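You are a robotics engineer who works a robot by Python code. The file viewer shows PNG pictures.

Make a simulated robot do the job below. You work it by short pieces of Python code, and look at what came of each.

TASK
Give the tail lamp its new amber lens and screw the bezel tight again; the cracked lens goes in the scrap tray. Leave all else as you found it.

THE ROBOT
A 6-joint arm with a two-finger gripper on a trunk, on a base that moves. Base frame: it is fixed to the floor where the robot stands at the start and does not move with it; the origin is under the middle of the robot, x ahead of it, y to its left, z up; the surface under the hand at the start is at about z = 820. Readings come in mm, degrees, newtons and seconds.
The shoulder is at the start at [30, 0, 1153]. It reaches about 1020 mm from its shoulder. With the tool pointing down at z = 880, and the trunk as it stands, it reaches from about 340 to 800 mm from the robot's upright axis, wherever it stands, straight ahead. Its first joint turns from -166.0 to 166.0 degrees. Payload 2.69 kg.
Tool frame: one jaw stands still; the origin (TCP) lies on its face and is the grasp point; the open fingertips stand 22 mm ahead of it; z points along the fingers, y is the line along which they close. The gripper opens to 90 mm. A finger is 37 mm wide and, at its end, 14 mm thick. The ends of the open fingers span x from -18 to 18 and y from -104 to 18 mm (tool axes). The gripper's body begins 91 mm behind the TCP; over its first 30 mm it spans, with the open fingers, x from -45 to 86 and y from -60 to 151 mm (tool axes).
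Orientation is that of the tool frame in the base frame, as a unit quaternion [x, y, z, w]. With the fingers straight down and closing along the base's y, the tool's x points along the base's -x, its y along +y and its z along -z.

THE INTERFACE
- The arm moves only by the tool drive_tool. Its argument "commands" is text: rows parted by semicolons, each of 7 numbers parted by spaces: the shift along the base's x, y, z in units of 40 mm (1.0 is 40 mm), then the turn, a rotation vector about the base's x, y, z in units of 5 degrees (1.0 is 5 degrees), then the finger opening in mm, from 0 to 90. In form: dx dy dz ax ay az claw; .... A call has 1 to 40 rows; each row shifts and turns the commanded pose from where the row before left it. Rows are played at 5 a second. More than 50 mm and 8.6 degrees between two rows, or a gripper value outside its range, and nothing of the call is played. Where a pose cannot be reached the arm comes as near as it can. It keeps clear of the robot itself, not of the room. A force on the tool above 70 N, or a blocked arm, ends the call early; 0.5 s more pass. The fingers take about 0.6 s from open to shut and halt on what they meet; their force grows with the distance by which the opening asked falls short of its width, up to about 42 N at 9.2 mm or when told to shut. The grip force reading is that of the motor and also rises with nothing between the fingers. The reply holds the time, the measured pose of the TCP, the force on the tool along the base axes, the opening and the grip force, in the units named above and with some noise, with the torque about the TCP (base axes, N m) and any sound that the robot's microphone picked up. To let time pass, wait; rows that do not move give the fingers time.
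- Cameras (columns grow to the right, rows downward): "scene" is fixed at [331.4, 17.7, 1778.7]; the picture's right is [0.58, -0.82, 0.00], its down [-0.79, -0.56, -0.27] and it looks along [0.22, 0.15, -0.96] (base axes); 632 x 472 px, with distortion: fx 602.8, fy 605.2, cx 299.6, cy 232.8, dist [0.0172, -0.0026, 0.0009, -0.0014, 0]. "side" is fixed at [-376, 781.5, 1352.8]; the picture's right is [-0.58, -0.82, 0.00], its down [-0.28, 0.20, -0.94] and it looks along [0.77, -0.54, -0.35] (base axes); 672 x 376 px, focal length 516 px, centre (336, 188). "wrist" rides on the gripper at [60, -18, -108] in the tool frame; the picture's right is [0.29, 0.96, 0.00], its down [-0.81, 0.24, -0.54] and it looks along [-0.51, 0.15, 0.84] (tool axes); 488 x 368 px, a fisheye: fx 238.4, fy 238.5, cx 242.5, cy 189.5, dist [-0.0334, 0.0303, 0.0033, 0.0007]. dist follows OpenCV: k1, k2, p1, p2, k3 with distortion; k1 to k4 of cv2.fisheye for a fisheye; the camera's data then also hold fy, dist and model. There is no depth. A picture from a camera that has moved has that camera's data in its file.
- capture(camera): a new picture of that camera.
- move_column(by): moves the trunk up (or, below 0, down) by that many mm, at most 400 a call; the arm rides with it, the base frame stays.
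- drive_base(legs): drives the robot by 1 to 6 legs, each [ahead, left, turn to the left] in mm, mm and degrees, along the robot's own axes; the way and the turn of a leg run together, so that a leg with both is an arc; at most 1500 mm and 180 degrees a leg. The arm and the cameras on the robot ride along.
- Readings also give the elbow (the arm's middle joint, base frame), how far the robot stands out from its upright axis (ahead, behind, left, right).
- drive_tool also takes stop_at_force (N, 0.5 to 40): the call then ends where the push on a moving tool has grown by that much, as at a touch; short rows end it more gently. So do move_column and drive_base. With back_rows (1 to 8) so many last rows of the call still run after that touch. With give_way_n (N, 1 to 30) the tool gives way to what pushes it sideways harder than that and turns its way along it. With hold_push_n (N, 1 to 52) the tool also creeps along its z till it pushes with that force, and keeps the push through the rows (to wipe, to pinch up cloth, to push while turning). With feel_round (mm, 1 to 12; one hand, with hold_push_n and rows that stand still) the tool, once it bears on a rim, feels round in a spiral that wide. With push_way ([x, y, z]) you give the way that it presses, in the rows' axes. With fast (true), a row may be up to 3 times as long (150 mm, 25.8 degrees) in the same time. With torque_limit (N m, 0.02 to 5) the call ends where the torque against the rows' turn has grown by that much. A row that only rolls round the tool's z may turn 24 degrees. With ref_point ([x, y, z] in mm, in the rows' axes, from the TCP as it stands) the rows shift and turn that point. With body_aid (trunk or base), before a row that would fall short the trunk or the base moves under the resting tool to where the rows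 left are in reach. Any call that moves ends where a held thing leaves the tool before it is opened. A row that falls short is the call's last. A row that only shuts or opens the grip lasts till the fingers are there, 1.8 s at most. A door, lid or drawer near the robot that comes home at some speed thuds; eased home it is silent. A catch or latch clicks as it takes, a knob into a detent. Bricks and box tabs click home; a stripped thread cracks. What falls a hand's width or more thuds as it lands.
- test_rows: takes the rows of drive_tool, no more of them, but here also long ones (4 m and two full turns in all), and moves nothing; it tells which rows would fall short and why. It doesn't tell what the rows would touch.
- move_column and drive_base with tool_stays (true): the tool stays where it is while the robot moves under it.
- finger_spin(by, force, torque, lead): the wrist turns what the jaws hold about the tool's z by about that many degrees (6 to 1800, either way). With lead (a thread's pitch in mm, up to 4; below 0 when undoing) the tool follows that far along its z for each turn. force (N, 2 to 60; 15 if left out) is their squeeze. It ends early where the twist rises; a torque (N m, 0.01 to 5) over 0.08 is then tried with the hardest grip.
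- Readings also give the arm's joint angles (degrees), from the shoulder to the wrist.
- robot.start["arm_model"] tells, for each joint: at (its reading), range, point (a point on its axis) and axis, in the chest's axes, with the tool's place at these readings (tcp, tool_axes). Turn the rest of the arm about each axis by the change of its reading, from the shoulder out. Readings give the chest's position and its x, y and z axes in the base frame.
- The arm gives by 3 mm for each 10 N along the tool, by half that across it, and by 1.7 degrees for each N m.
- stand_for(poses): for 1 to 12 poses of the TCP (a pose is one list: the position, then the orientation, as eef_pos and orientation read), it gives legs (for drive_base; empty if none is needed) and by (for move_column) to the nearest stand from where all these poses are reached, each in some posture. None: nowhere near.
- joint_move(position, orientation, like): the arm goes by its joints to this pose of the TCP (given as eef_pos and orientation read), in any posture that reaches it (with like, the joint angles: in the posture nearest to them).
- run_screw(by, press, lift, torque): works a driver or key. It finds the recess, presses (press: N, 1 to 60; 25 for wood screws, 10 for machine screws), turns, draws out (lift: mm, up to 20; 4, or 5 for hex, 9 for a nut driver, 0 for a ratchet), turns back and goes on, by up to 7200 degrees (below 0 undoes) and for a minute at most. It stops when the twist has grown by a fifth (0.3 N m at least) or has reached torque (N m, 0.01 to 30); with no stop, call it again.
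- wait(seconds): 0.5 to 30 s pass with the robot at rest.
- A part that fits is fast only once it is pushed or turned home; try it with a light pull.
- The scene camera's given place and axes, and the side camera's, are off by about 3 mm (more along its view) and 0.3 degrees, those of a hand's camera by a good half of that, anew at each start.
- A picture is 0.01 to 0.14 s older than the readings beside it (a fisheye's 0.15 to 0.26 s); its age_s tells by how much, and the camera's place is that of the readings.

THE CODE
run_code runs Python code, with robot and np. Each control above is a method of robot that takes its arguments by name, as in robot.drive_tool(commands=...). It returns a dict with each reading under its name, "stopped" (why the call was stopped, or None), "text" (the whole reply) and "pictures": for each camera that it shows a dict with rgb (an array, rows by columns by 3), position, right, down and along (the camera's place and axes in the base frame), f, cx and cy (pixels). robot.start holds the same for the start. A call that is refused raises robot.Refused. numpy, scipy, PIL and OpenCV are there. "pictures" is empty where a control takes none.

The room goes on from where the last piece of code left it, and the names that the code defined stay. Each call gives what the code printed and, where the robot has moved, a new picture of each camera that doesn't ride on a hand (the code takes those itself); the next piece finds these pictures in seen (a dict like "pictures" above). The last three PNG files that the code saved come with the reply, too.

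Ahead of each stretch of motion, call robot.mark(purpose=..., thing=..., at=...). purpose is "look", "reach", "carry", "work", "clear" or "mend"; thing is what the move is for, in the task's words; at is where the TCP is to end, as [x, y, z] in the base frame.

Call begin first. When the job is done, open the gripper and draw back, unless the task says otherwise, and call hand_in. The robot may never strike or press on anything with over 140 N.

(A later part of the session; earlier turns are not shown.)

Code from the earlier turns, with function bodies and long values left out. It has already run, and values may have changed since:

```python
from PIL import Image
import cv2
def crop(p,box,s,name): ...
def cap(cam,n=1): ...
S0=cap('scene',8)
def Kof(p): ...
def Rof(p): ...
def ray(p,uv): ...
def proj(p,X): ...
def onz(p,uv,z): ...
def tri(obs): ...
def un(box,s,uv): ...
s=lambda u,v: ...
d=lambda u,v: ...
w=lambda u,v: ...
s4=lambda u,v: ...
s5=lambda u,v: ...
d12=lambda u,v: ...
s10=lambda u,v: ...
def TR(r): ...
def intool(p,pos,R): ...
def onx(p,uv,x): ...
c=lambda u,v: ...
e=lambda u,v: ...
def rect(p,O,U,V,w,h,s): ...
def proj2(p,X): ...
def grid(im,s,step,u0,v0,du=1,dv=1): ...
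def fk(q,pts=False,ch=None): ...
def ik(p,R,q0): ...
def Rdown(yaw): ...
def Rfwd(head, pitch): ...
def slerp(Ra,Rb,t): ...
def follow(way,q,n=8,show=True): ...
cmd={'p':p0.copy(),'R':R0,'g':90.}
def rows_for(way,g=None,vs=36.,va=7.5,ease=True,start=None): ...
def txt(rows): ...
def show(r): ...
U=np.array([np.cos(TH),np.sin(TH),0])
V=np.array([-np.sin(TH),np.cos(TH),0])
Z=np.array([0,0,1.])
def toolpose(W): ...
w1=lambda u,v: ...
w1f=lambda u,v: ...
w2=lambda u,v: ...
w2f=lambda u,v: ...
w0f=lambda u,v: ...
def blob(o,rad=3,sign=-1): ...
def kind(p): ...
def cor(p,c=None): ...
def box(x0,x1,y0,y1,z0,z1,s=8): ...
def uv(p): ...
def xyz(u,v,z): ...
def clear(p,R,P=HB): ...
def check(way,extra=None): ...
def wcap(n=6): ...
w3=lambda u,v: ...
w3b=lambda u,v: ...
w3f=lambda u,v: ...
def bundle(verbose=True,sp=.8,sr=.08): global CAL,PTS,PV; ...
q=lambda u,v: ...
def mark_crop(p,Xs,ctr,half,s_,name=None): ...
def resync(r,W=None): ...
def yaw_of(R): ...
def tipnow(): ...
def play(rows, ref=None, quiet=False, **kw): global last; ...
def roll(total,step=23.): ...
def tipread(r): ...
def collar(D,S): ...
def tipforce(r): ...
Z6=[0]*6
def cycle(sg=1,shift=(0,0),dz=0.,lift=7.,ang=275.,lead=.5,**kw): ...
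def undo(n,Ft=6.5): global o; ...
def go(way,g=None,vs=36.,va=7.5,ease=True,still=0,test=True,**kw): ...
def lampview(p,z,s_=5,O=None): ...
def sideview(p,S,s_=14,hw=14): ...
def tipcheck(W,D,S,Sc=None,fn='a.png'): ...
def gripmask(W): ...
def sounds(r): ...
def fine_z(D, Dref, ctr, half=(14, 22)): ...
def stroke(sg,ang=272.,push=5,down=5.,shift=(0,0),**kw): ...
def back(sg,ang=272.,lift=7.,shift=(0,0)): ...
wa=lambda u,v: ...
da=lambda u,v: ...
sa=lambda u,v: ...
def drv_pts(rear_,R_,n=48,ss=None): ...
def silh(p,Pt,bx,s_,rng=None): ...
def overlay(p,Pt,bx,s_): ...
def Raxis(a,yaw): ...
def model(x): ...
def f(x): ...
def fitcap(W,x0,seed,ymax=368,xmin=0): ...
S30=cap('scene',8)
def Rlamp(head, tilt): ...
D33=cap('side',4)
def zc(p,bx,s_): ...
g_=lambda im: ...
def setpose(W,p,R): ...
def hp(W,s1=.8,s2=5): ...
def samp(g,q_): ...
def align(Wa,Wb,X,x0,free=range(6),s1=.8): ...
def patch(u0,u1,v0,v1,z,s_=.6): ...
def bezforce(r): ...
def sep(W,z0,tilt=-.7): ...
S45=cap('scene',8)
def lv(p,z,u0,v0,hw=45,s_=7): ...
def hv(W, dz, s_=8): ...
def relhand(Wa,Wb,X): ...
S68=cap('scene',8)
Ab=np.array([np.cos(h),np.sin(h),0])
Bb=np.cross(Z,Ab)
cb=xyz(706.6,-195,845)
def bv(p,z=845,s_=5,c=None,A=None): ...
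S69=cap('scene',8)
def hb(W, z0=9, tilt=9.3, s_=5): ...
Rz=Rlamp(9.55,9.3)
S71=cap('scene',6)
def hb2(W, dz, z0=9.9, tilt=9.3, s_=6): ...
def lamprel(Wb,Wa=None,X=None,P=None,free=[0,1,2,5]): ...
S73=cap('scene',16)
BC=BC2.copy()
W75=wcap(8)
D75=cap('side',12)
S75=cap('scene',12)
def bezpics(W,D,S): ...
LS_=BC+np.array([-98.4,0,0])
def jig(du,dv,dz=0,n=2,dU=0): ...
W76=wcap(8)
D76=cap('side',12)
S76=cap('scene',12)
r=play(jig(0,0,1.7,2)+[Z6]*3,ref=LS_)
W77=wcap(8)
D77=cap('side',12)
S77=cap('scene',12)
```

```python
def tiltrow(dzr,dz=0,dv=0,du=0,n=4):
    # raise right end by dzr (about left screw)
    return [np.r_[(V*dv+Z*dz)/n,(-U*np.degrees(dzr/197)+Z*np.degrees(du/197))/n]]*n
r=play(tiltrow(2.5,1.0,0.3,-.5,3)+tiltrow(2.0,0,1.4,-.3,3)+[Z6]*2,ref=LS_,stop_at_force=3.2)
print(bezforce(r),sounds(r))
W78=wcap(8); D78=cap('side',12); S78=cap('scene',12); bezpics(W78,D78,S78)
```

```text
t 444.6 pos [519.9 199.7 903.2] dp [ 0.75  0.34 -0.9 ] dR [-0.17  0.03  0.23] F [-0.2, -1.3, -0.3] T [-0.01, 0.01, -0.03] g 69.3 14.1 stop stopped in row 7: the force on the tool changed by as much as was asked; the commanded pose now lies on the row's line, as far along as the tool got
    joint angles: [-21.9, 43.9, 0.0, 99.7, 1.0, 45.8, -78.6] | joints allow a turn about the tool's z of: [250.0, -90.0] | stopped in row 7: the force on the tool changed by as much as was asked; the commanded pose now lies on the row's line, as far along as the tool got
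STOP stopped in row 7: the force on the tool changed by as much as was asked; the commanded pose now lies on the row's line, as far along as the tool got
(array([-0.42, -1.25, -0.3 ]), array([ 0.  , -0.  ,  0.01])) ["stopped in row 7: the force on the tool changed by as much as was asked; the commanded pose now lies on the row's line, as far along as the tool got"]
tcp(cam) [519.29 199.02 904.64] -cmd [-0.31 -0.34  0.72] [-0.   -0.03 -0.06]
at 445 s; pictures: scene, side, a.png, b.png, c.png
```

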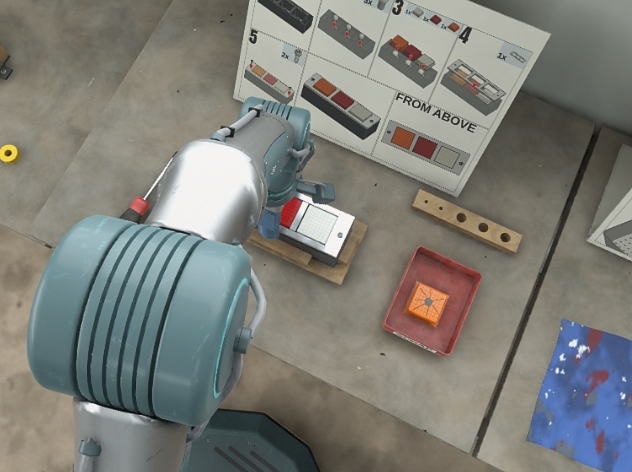

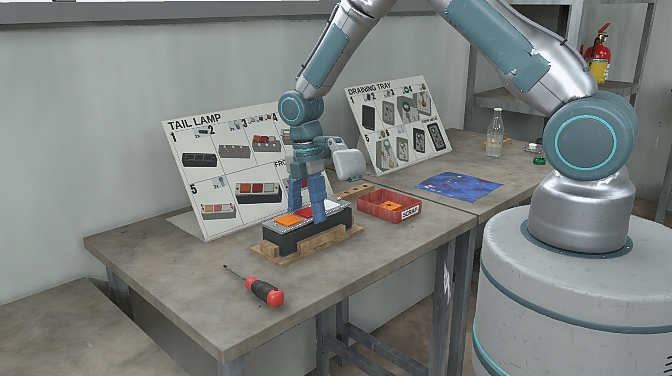

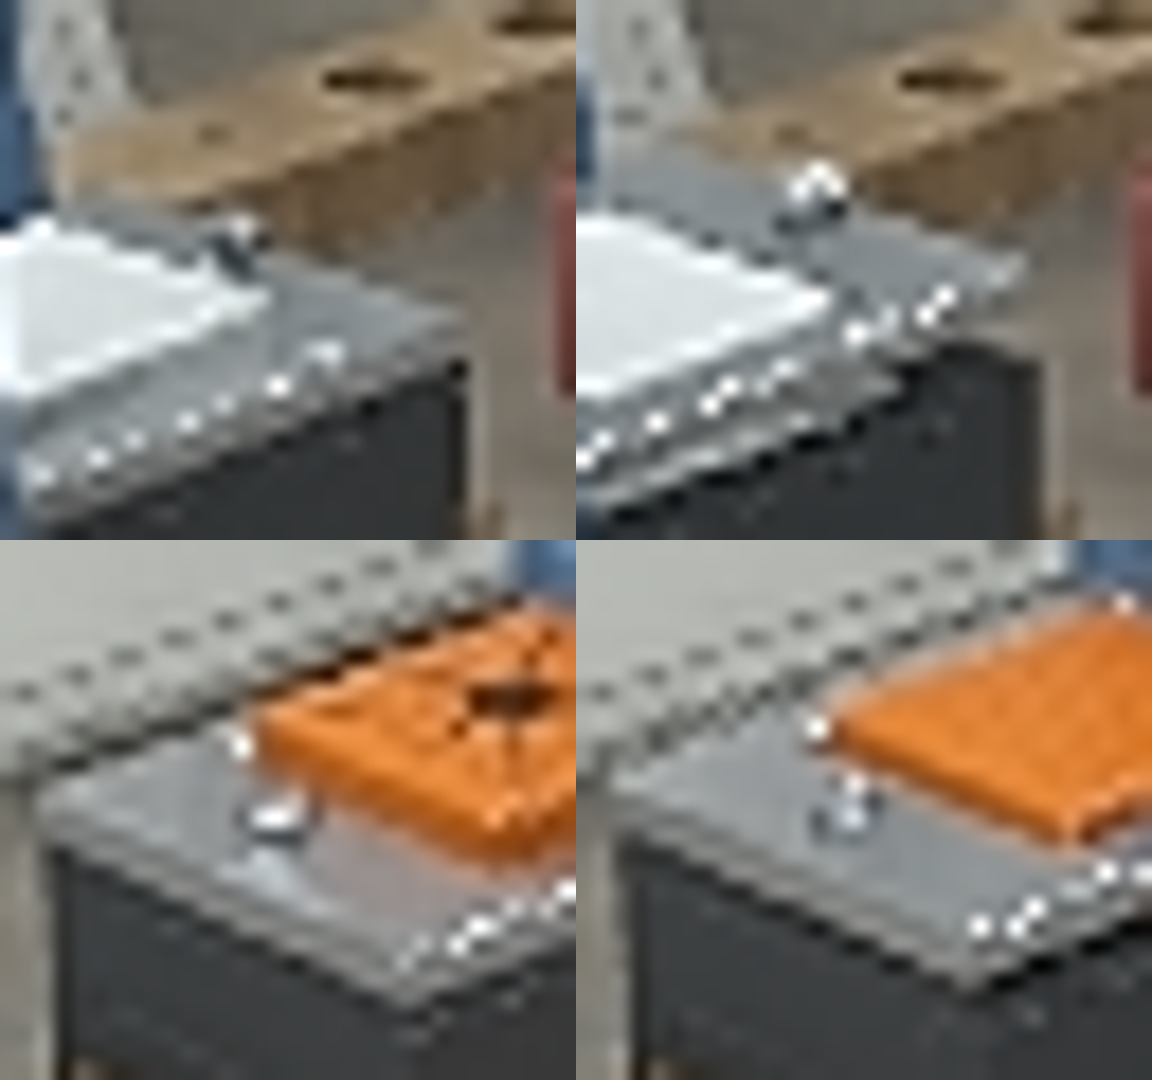

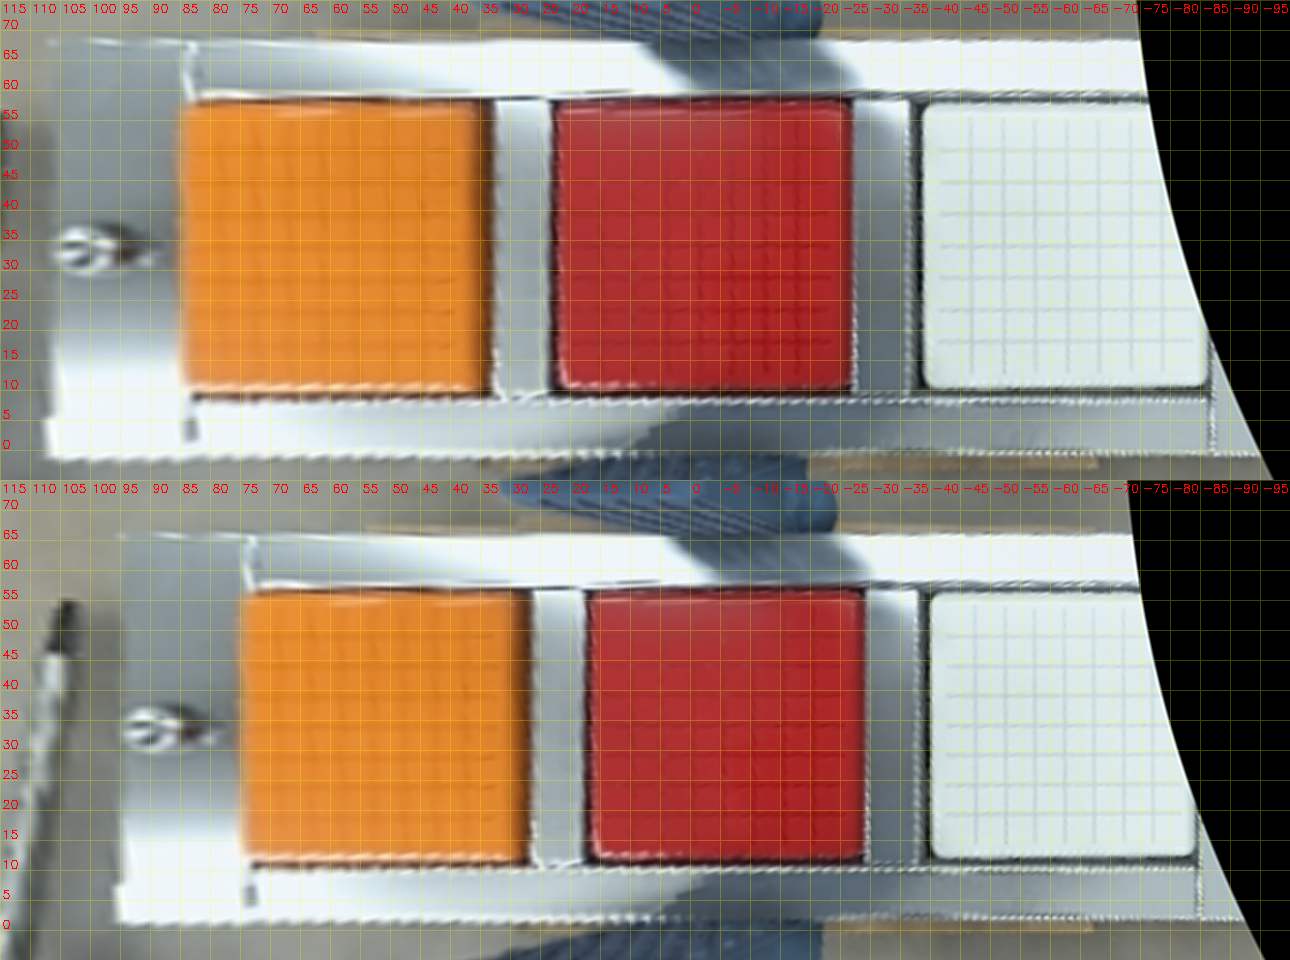

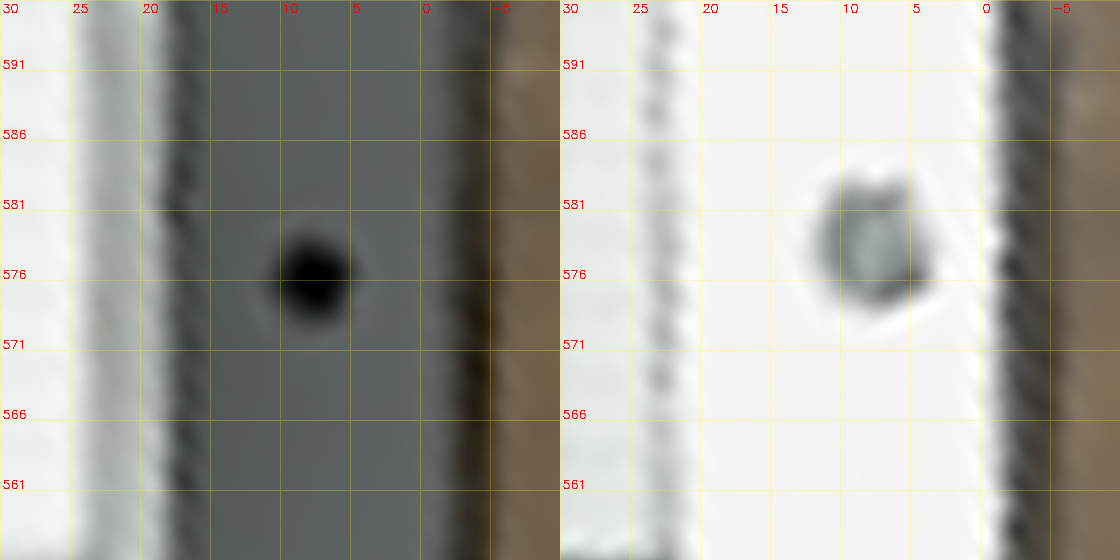

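```python
print(uv(np.degrees((cmd['R']*Rz.inv()).as_rotvec())))
r=play(tiltrow(-4.7,-.5,-.2,0,5)+[Z6]*2,ref=LS_)
print(bezforce(r),sounds(r))
W79=wcap(8); D79=cap('side',12); S79=cap('scene',12); bezpics(W79,D79,S79)
```

```text
[-1.23  0.15  0.26]
t 446.0 pos [518.9 198.9 901.1] dp [-0.77 -0.01 -0.02] dR [ 0.04 -0.17  0.02] F [1.5, -0.3, 1.6] T [0.0, -0.15, 0.03] g 69.3 13.6 stop None
    mean force: [0.8, 0.9, 1.32] | joint angles: [-21.3, 43.9, 0.0, 100.2, 2.7, 44.9, -80.6] | joints allow a turn about the tool's z of: [250.0, -90.0]
(array([0.94, 0.75, 1.32]), array([-0.03, -0.1 ,  0.  ])) []
tcp(cam) [518.67 198.5  902.41] -cmd [-1.   -0.41  1.29] [-0.05 -0.14  0.05]
at 446 s; pictures: scene, side, a.png, b.png, c.png
```

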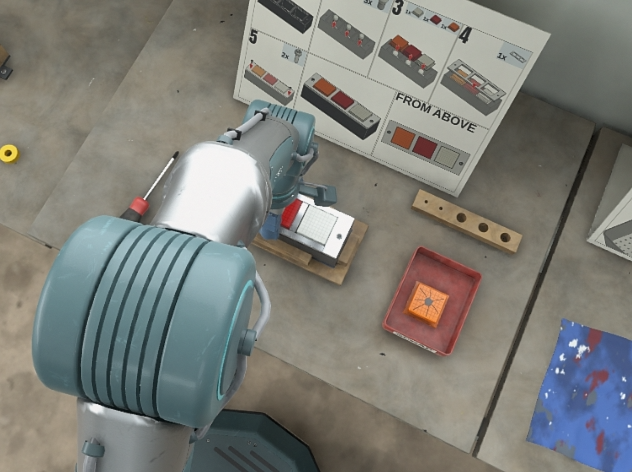

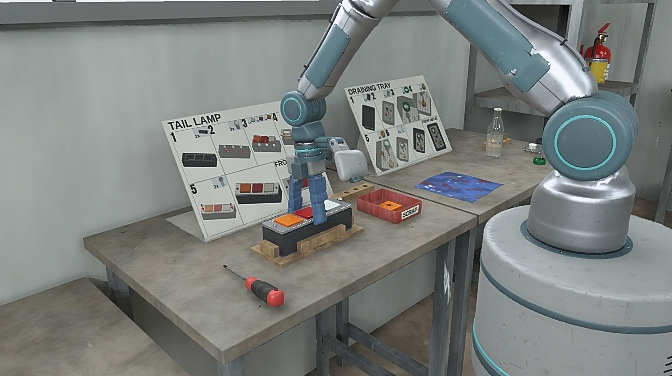

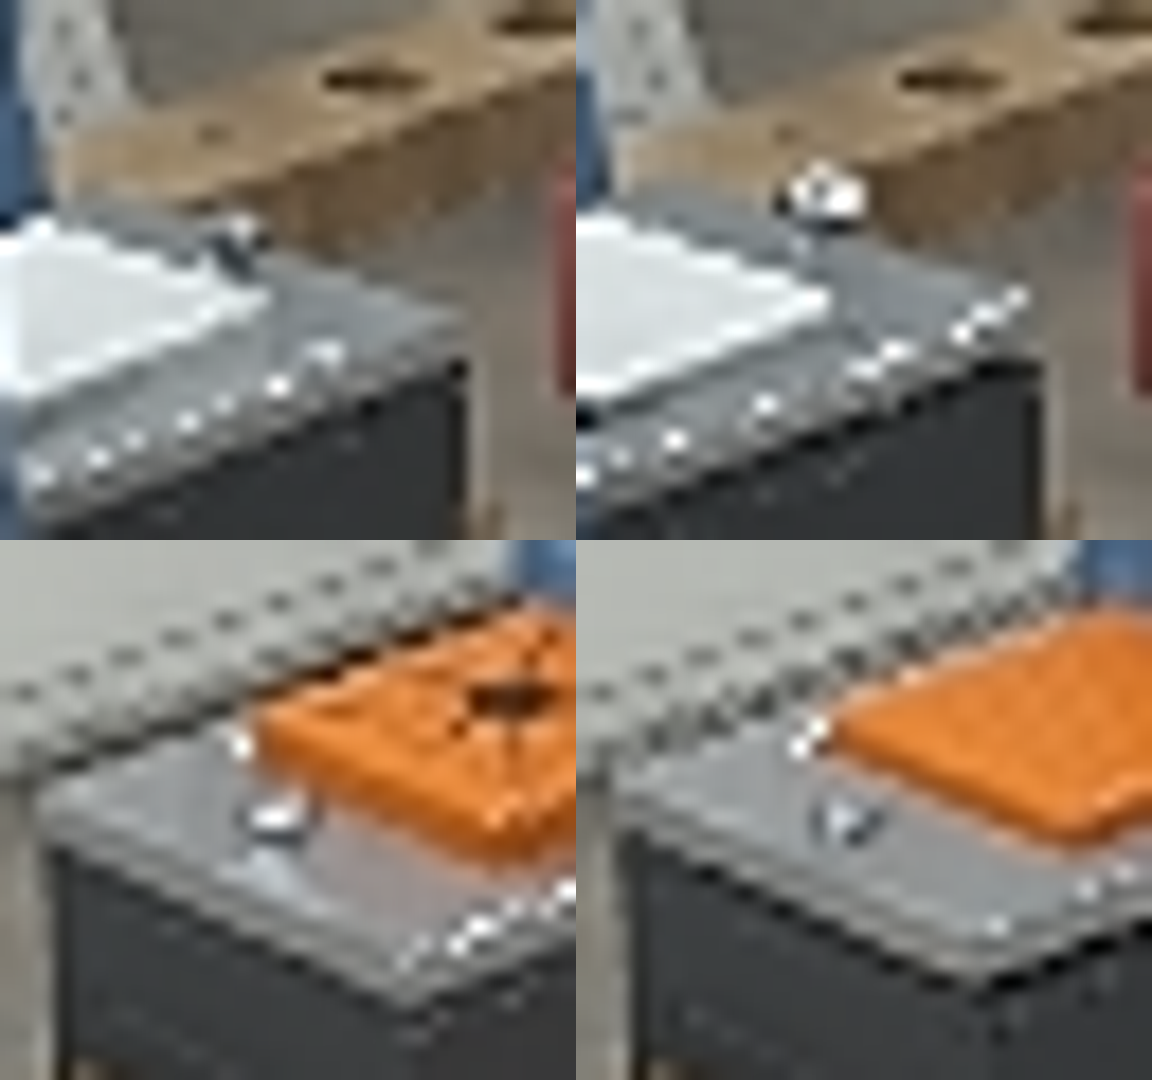

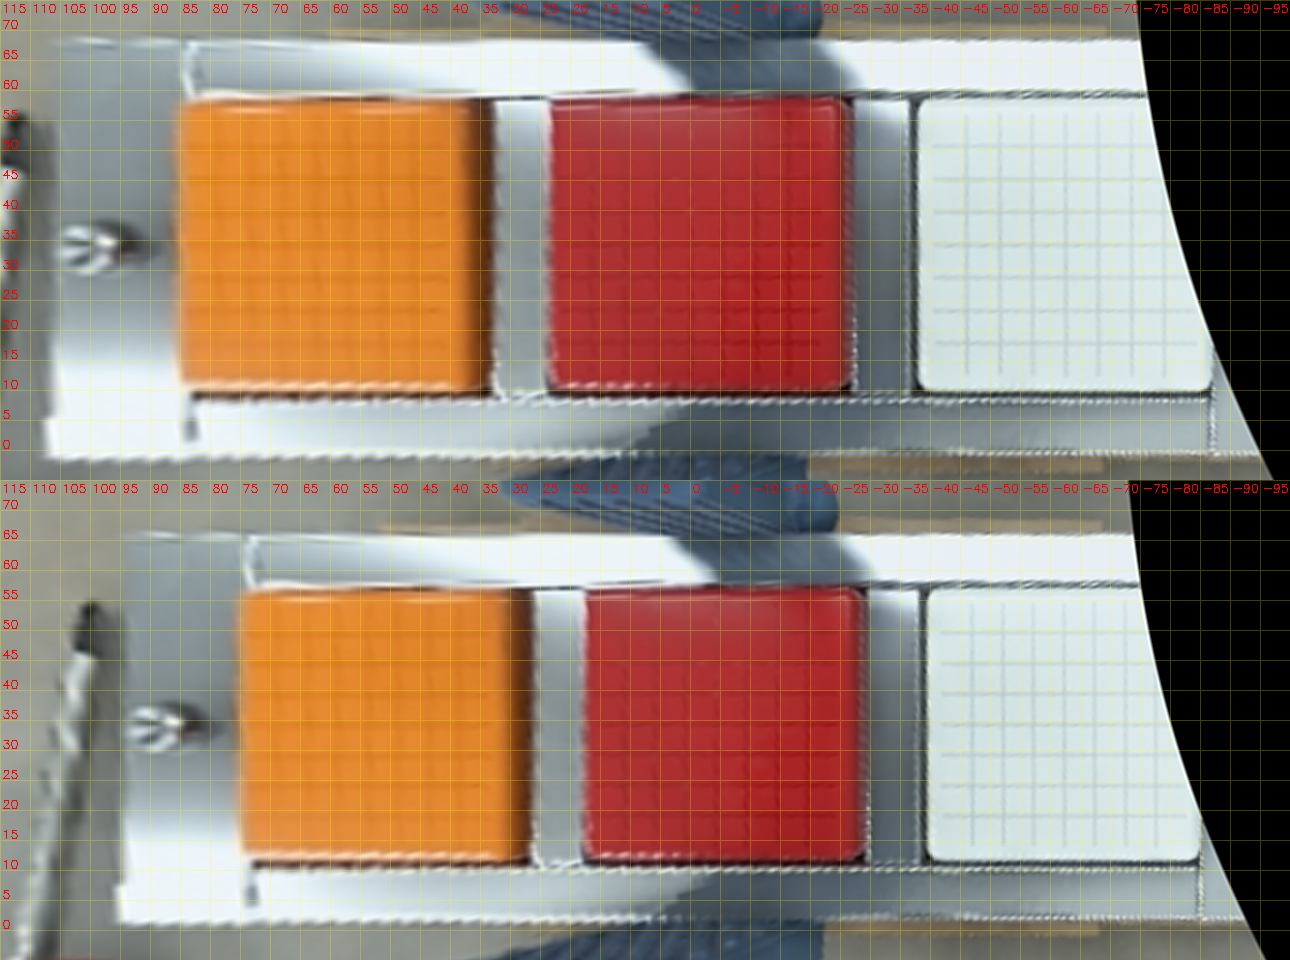

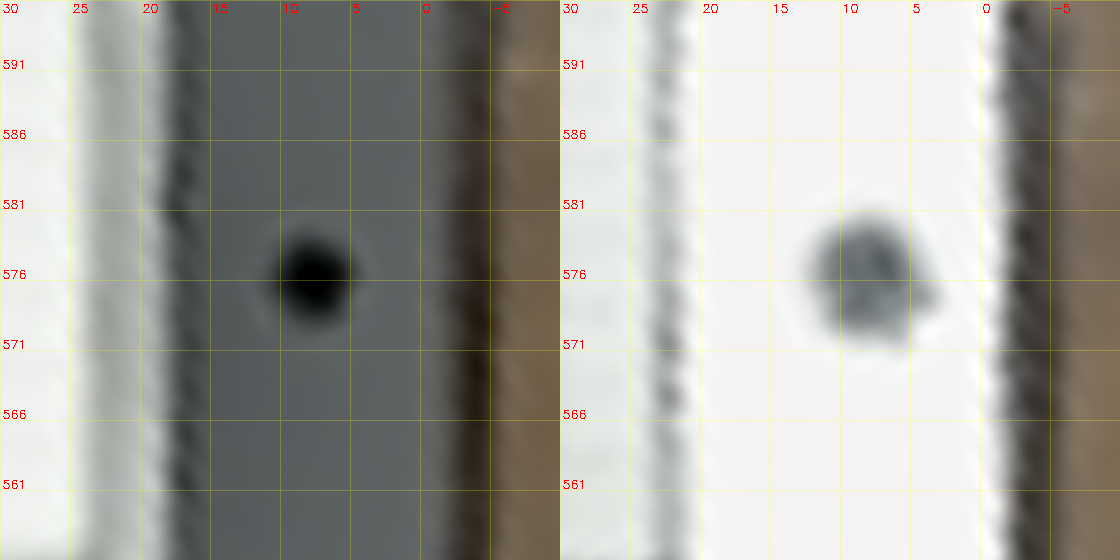

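```python
def rv(p,z,s_=10): return grid(rect(cor(p),xyz(576+42,25,z),-V,-U,32,84,s_),s_,2,25,42,-1,-1)
Image.fromarray(np.hstack([rv(S69,884.5),rv(S71,910),rv(S73,893),rv(S78,896.5),rv(S79,892)])).save('a.png')
Image.fromarray(np.hstack([rv(S0,889),rv(S30,889),rv(S45,889),rv(S75,889),rv(S77,889)])).save('b.png')
Image.fromarray(np.hstack([grid(rect(cor(S68),cb+Ab*42-Bb*81,-Bb,-Ab,32,84,10),10,2,25,42,-1,-1)])).save('c.png')
```

```text
at 446 s; pictures: a.png, b.png, c.png
```

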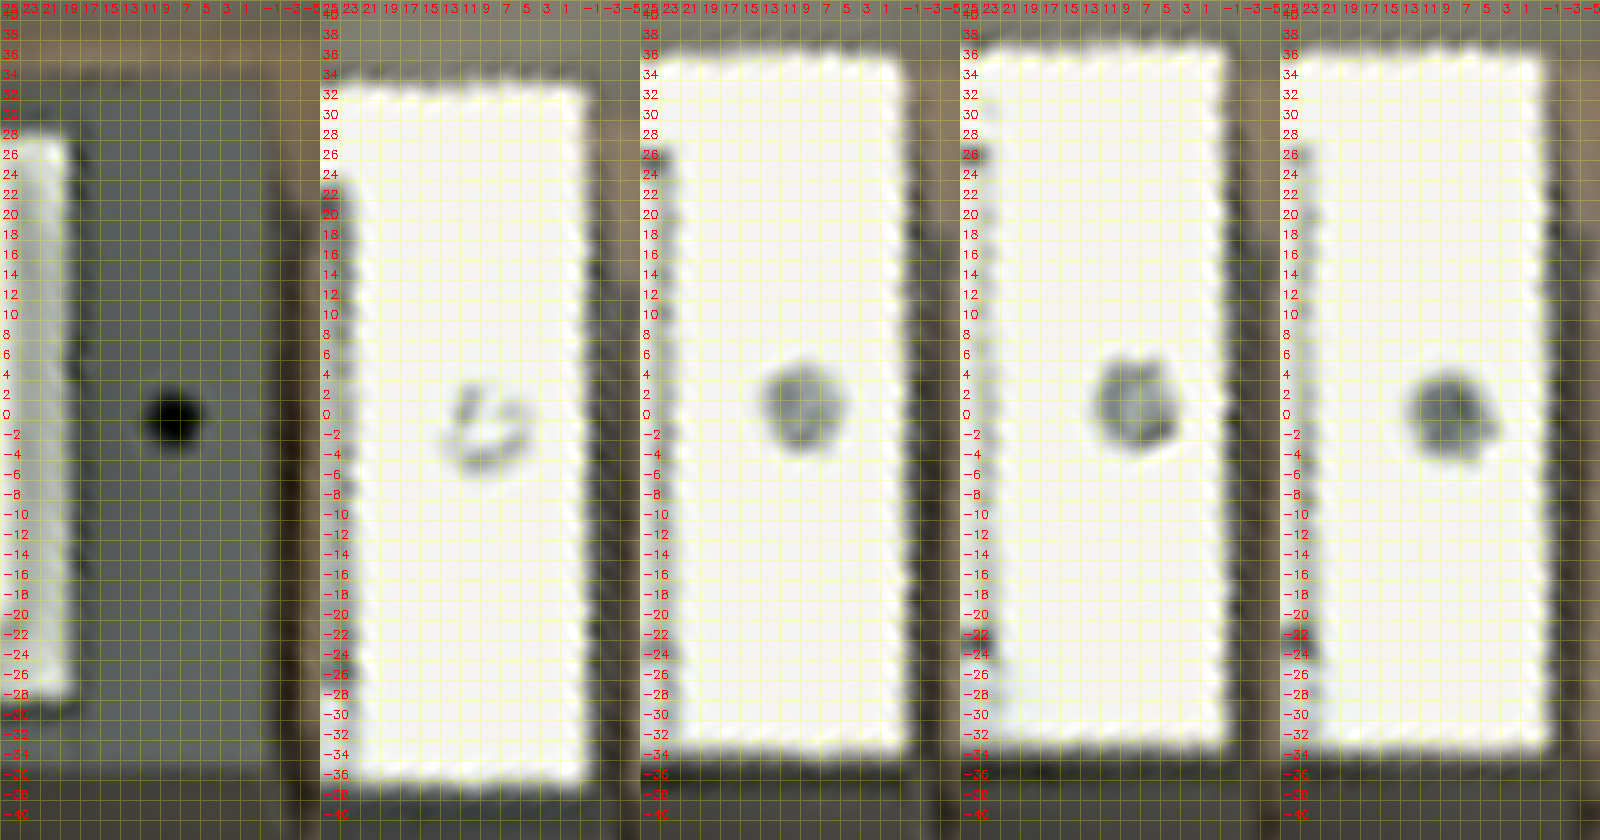

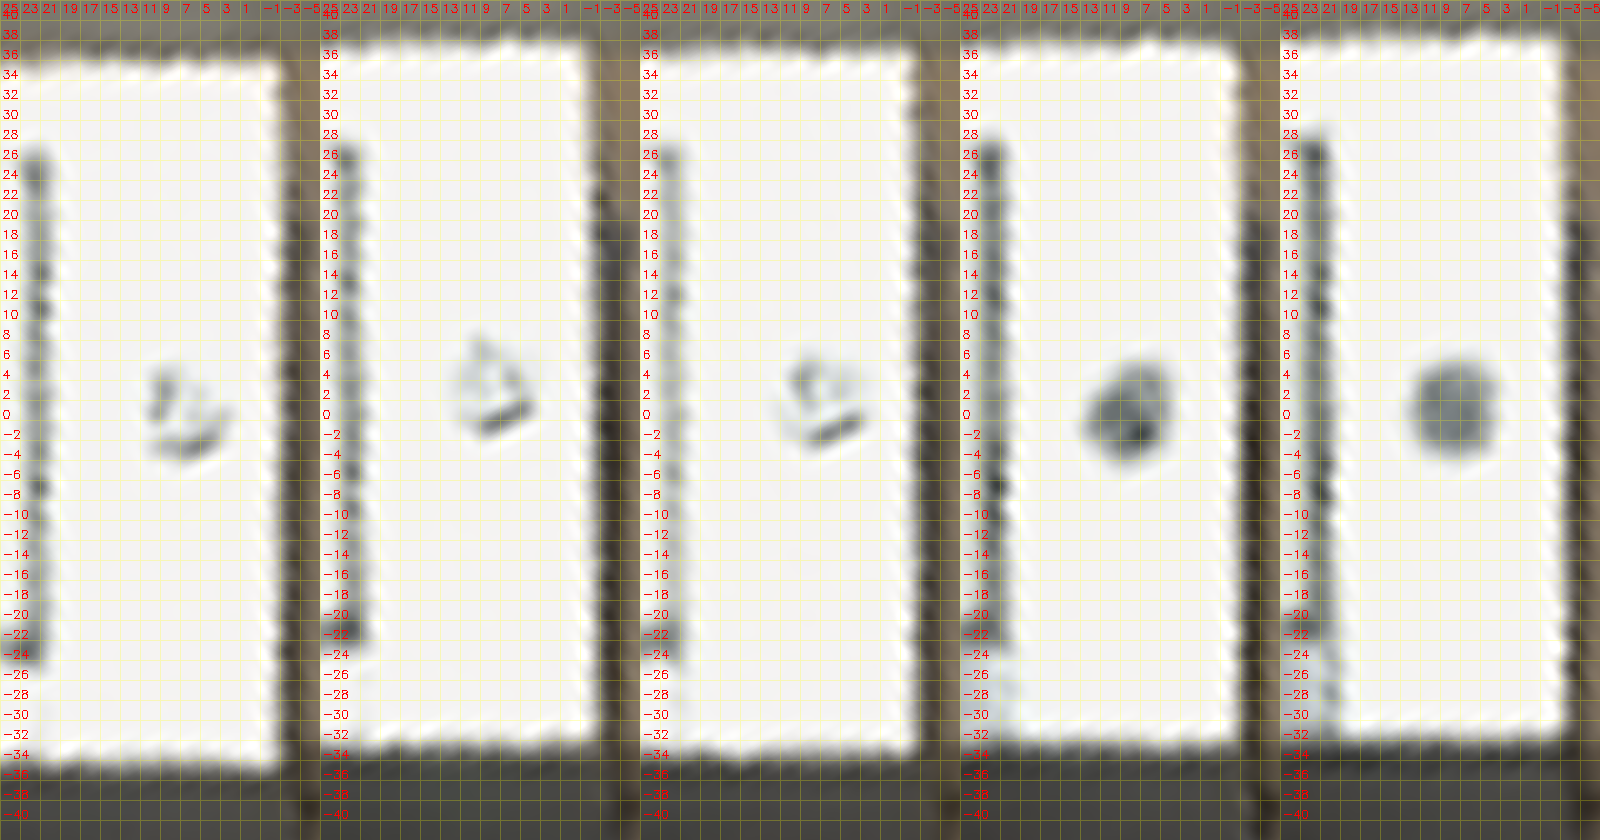

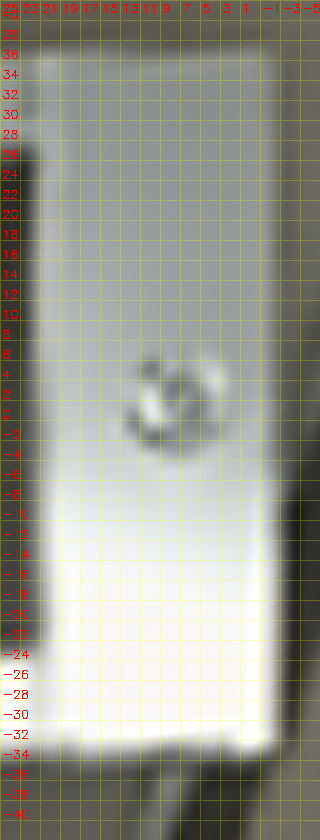

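```python
robot.mark(purpose="mend",thing="bezel screw",at=(cmd['p']+Z*4).round().tolist())
r=play(tiltrow(9.5,0,-.3,0,5)+[Z6]*3,ref=LS_)
print(bezforce(r),sounds(r))
W80=wcap(8); D80=cap('side',12); S80=cap('scene',16); bezpics(W80,D80,S80)
Image.fromarray(np.hstack([rv(S0,889),rv(S71,910),rv(S78,896.5),rv(S80,901)])).save('c.png')
```

```text
t 447.7 pos [518.9 199.5 905.1] dp [-0.72  0.32 -0.66] dR [ 0.06  0.14 -0.16] F [-0.1, 0.8, -0.8] T [-0.01, 0.02, 0.0] g 69.3 13.7 stop None
    mean force: [-0.24, -0.12, -0.51] | joint angles: [-22.4, 43.9, 0.0, 99.4, -0.6, 46.5, -76.8] | joints allow a turn about the tool's z of: [250.0, -90.0]
(array([-0.26, -0.08, -0.51]), array([-0.01,  0.  ,  0.  ])) []
tcp(cam) [519.65 197.61 906.61] -cmd [ 0.02 -1.57  0.85] [ 0.02  0.27 -0.04]
at 448 s; pictures: scene, side, a.png, b.png, c.png
```

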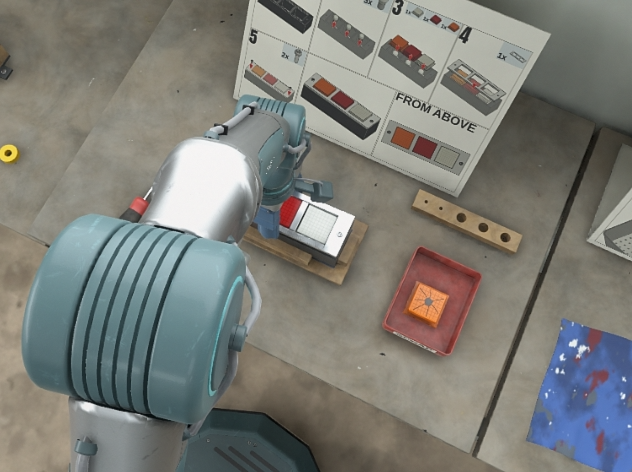

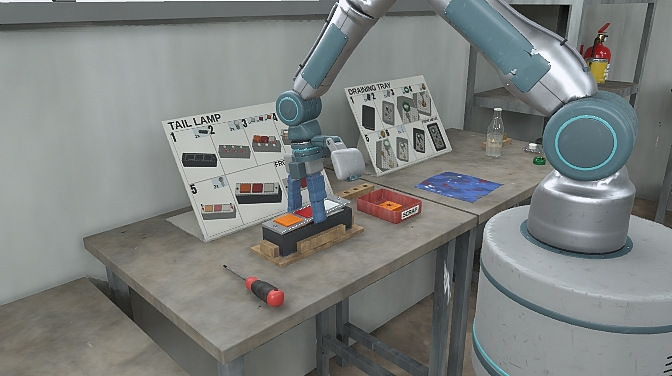

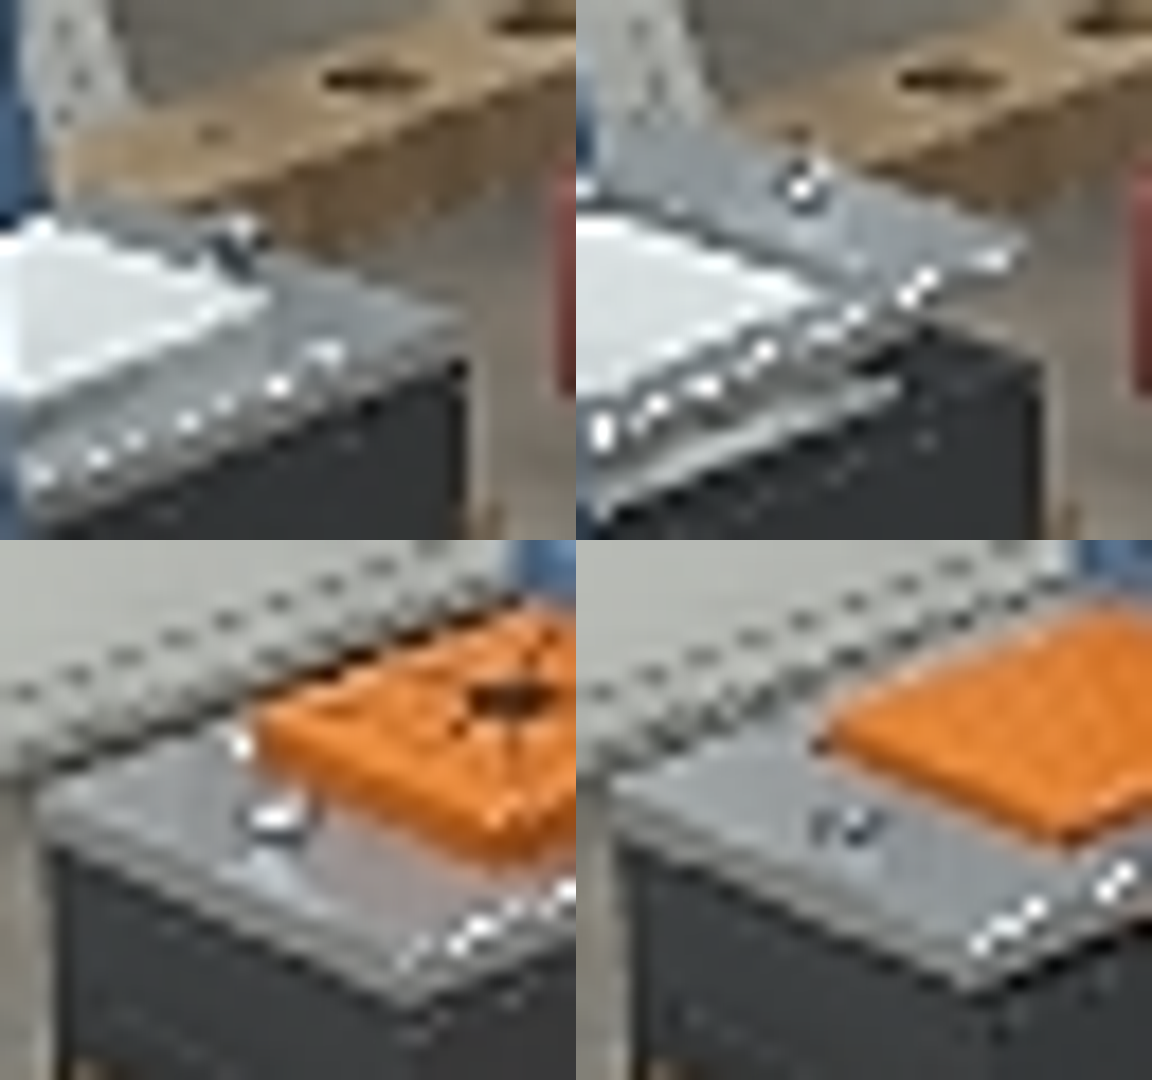

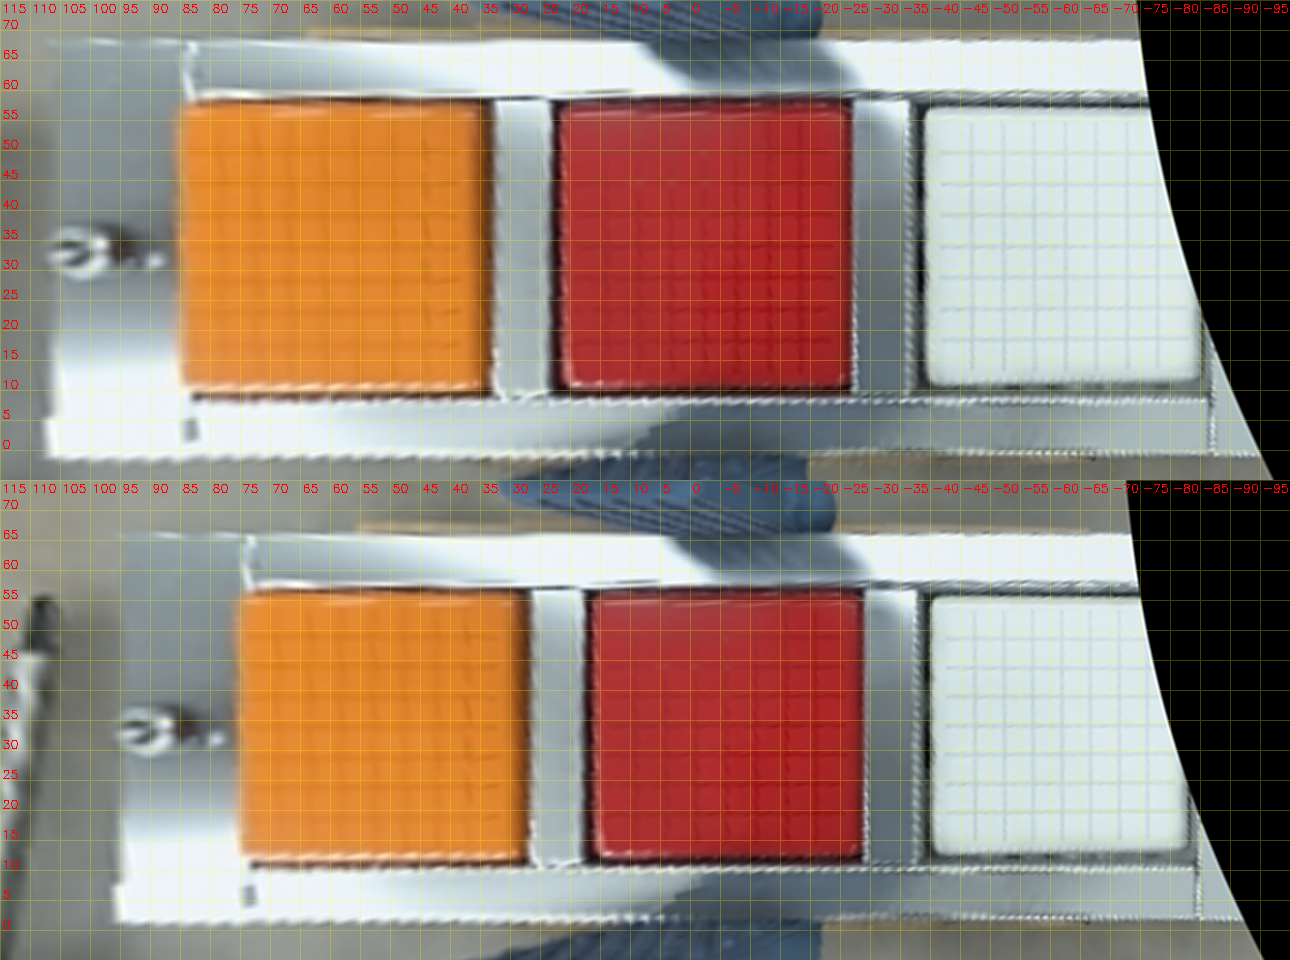

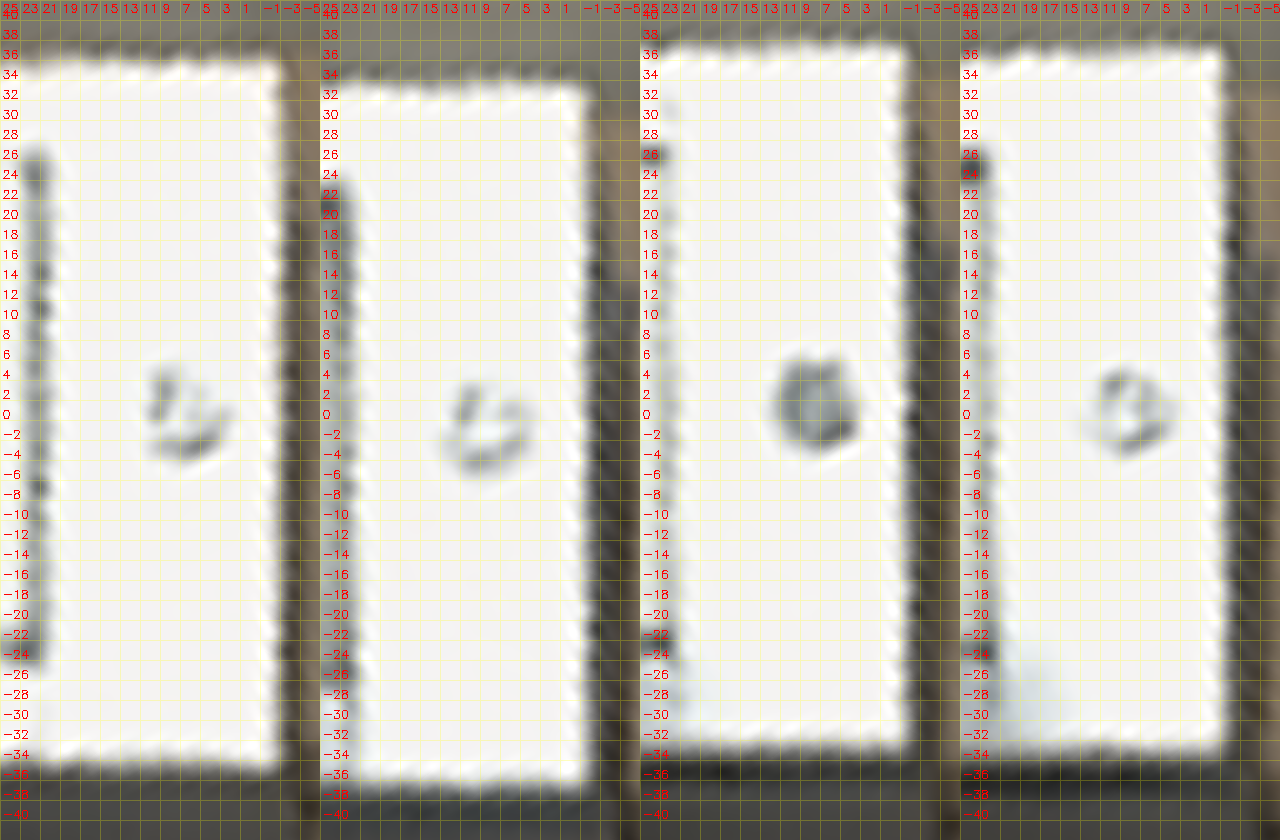

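```python
def prof(p,a,b,n=80,w=V,hw=6):
    t=np.linspace(0,1,n); out=[]
    g=p['rgb'].astype(np.float32).mean(2)
    for s_ in np.linspace(-hw,hw,25):
        X=np.outer(1-t,a)+np.outer(t,b)+w*s_; m=proj(cor(p),X).astype(np.float32)
        out.append(cv2.remap(g,m[None,:,0],m[None,:,1],cv2.INTER_CUBIC)[0])
    return np.mean(out,0)
def edge(p,a,b,w,hw):
    y=prof(p,a,b,80,w,hw); d=np.abs(np.gradient(y)); k=d.argmax(); sl=slice(max(k-10,0),k+11); dd=np.clip(d[sl]-d.max()*.3,0,None)
    return float((np.arange(80)[sl]*dd).sum()/dd.sum()/79*np.linalg.norm(b-a))
for nm in ('S0','S30','S45','S62','S69','S71','S73','S74','S75','S77','S78','S79','S80'):
    p=globals()[nm]
    print(nm, round(535+edge(p,xyz(535,15,831),xyz(547,15,831),V,10),2), round(-9+edge(p,xyz(547,-9,835),xyz(547,3,835),U,3),2))
Image.fromarray(np.hstack([lv(S69,831,555,10,35,8),lv(S80,831,555,10,35,8)])).save('a.png')
```

```text
S0 541.3 -4.41
S30 541.29 -4.19
S45 541.29 -4.44
S62 541.14 -1.91
S69 541.11 -1.91
S71 541.16 -1.92
S73 541.23 -1.9
S74 541.35 -4.3
S75 541.47 -4.37
S77 541.4 -4.26
S78 541.54 -4.37
S79 541.36 -4.36
S80 541.37 -4.31
at 448 s; pictures: a.png
```

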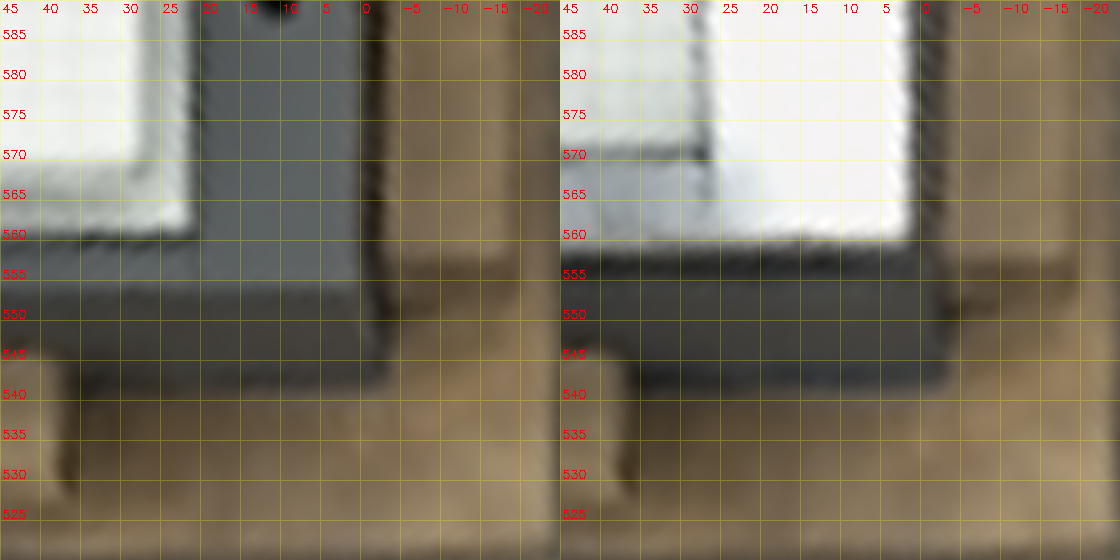

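```python
r=play(tiltrow(-.5,0,-1.0,.5,2)+tiltrow(-9.0,0,0,0,6)+[Z6]*2,ref=LS_)
print(bezforce(r),sounds(r))
W81=wcap(8); D81=cap('side',12); S81=cap('scene',16); bezpics(W81,D81,S81)
Image.fromarray(np.hstack([rv(S0,889),rv(S79,892),rv(S80,900.4),rv(S81,891.5)])).save('c.png')
```

```text
t 449.8 pos [519.8 197.5 900.3] dp [-0.34 -0.09 -0.82] dR [-0.09 -0.5  -0.03] F [-0.1, -2.5, 2.9] T [-0.03, -0.25, -0.12] g 69.3 13.8 stop None
    mean force: [-1.53, -0.78, 2.88] | joint angles: [-21.2, 43.7, 0.0, 100.4, 2.4, 44.5, -80.5] | joints allow a turn about the tool's z of: [250.0, -90.0]
(array([-1.64, -0.51,  2.88]), array([-0.06, -0.17, -0.1 ])) []
tcp(cam) [520.37 197.93 903.14] -cmd [0.23 0.34 2.02] [ 0.01 -0.56 -0.12]
at 450 s; pictures: scene, side, a.png, b.png, c.png
```

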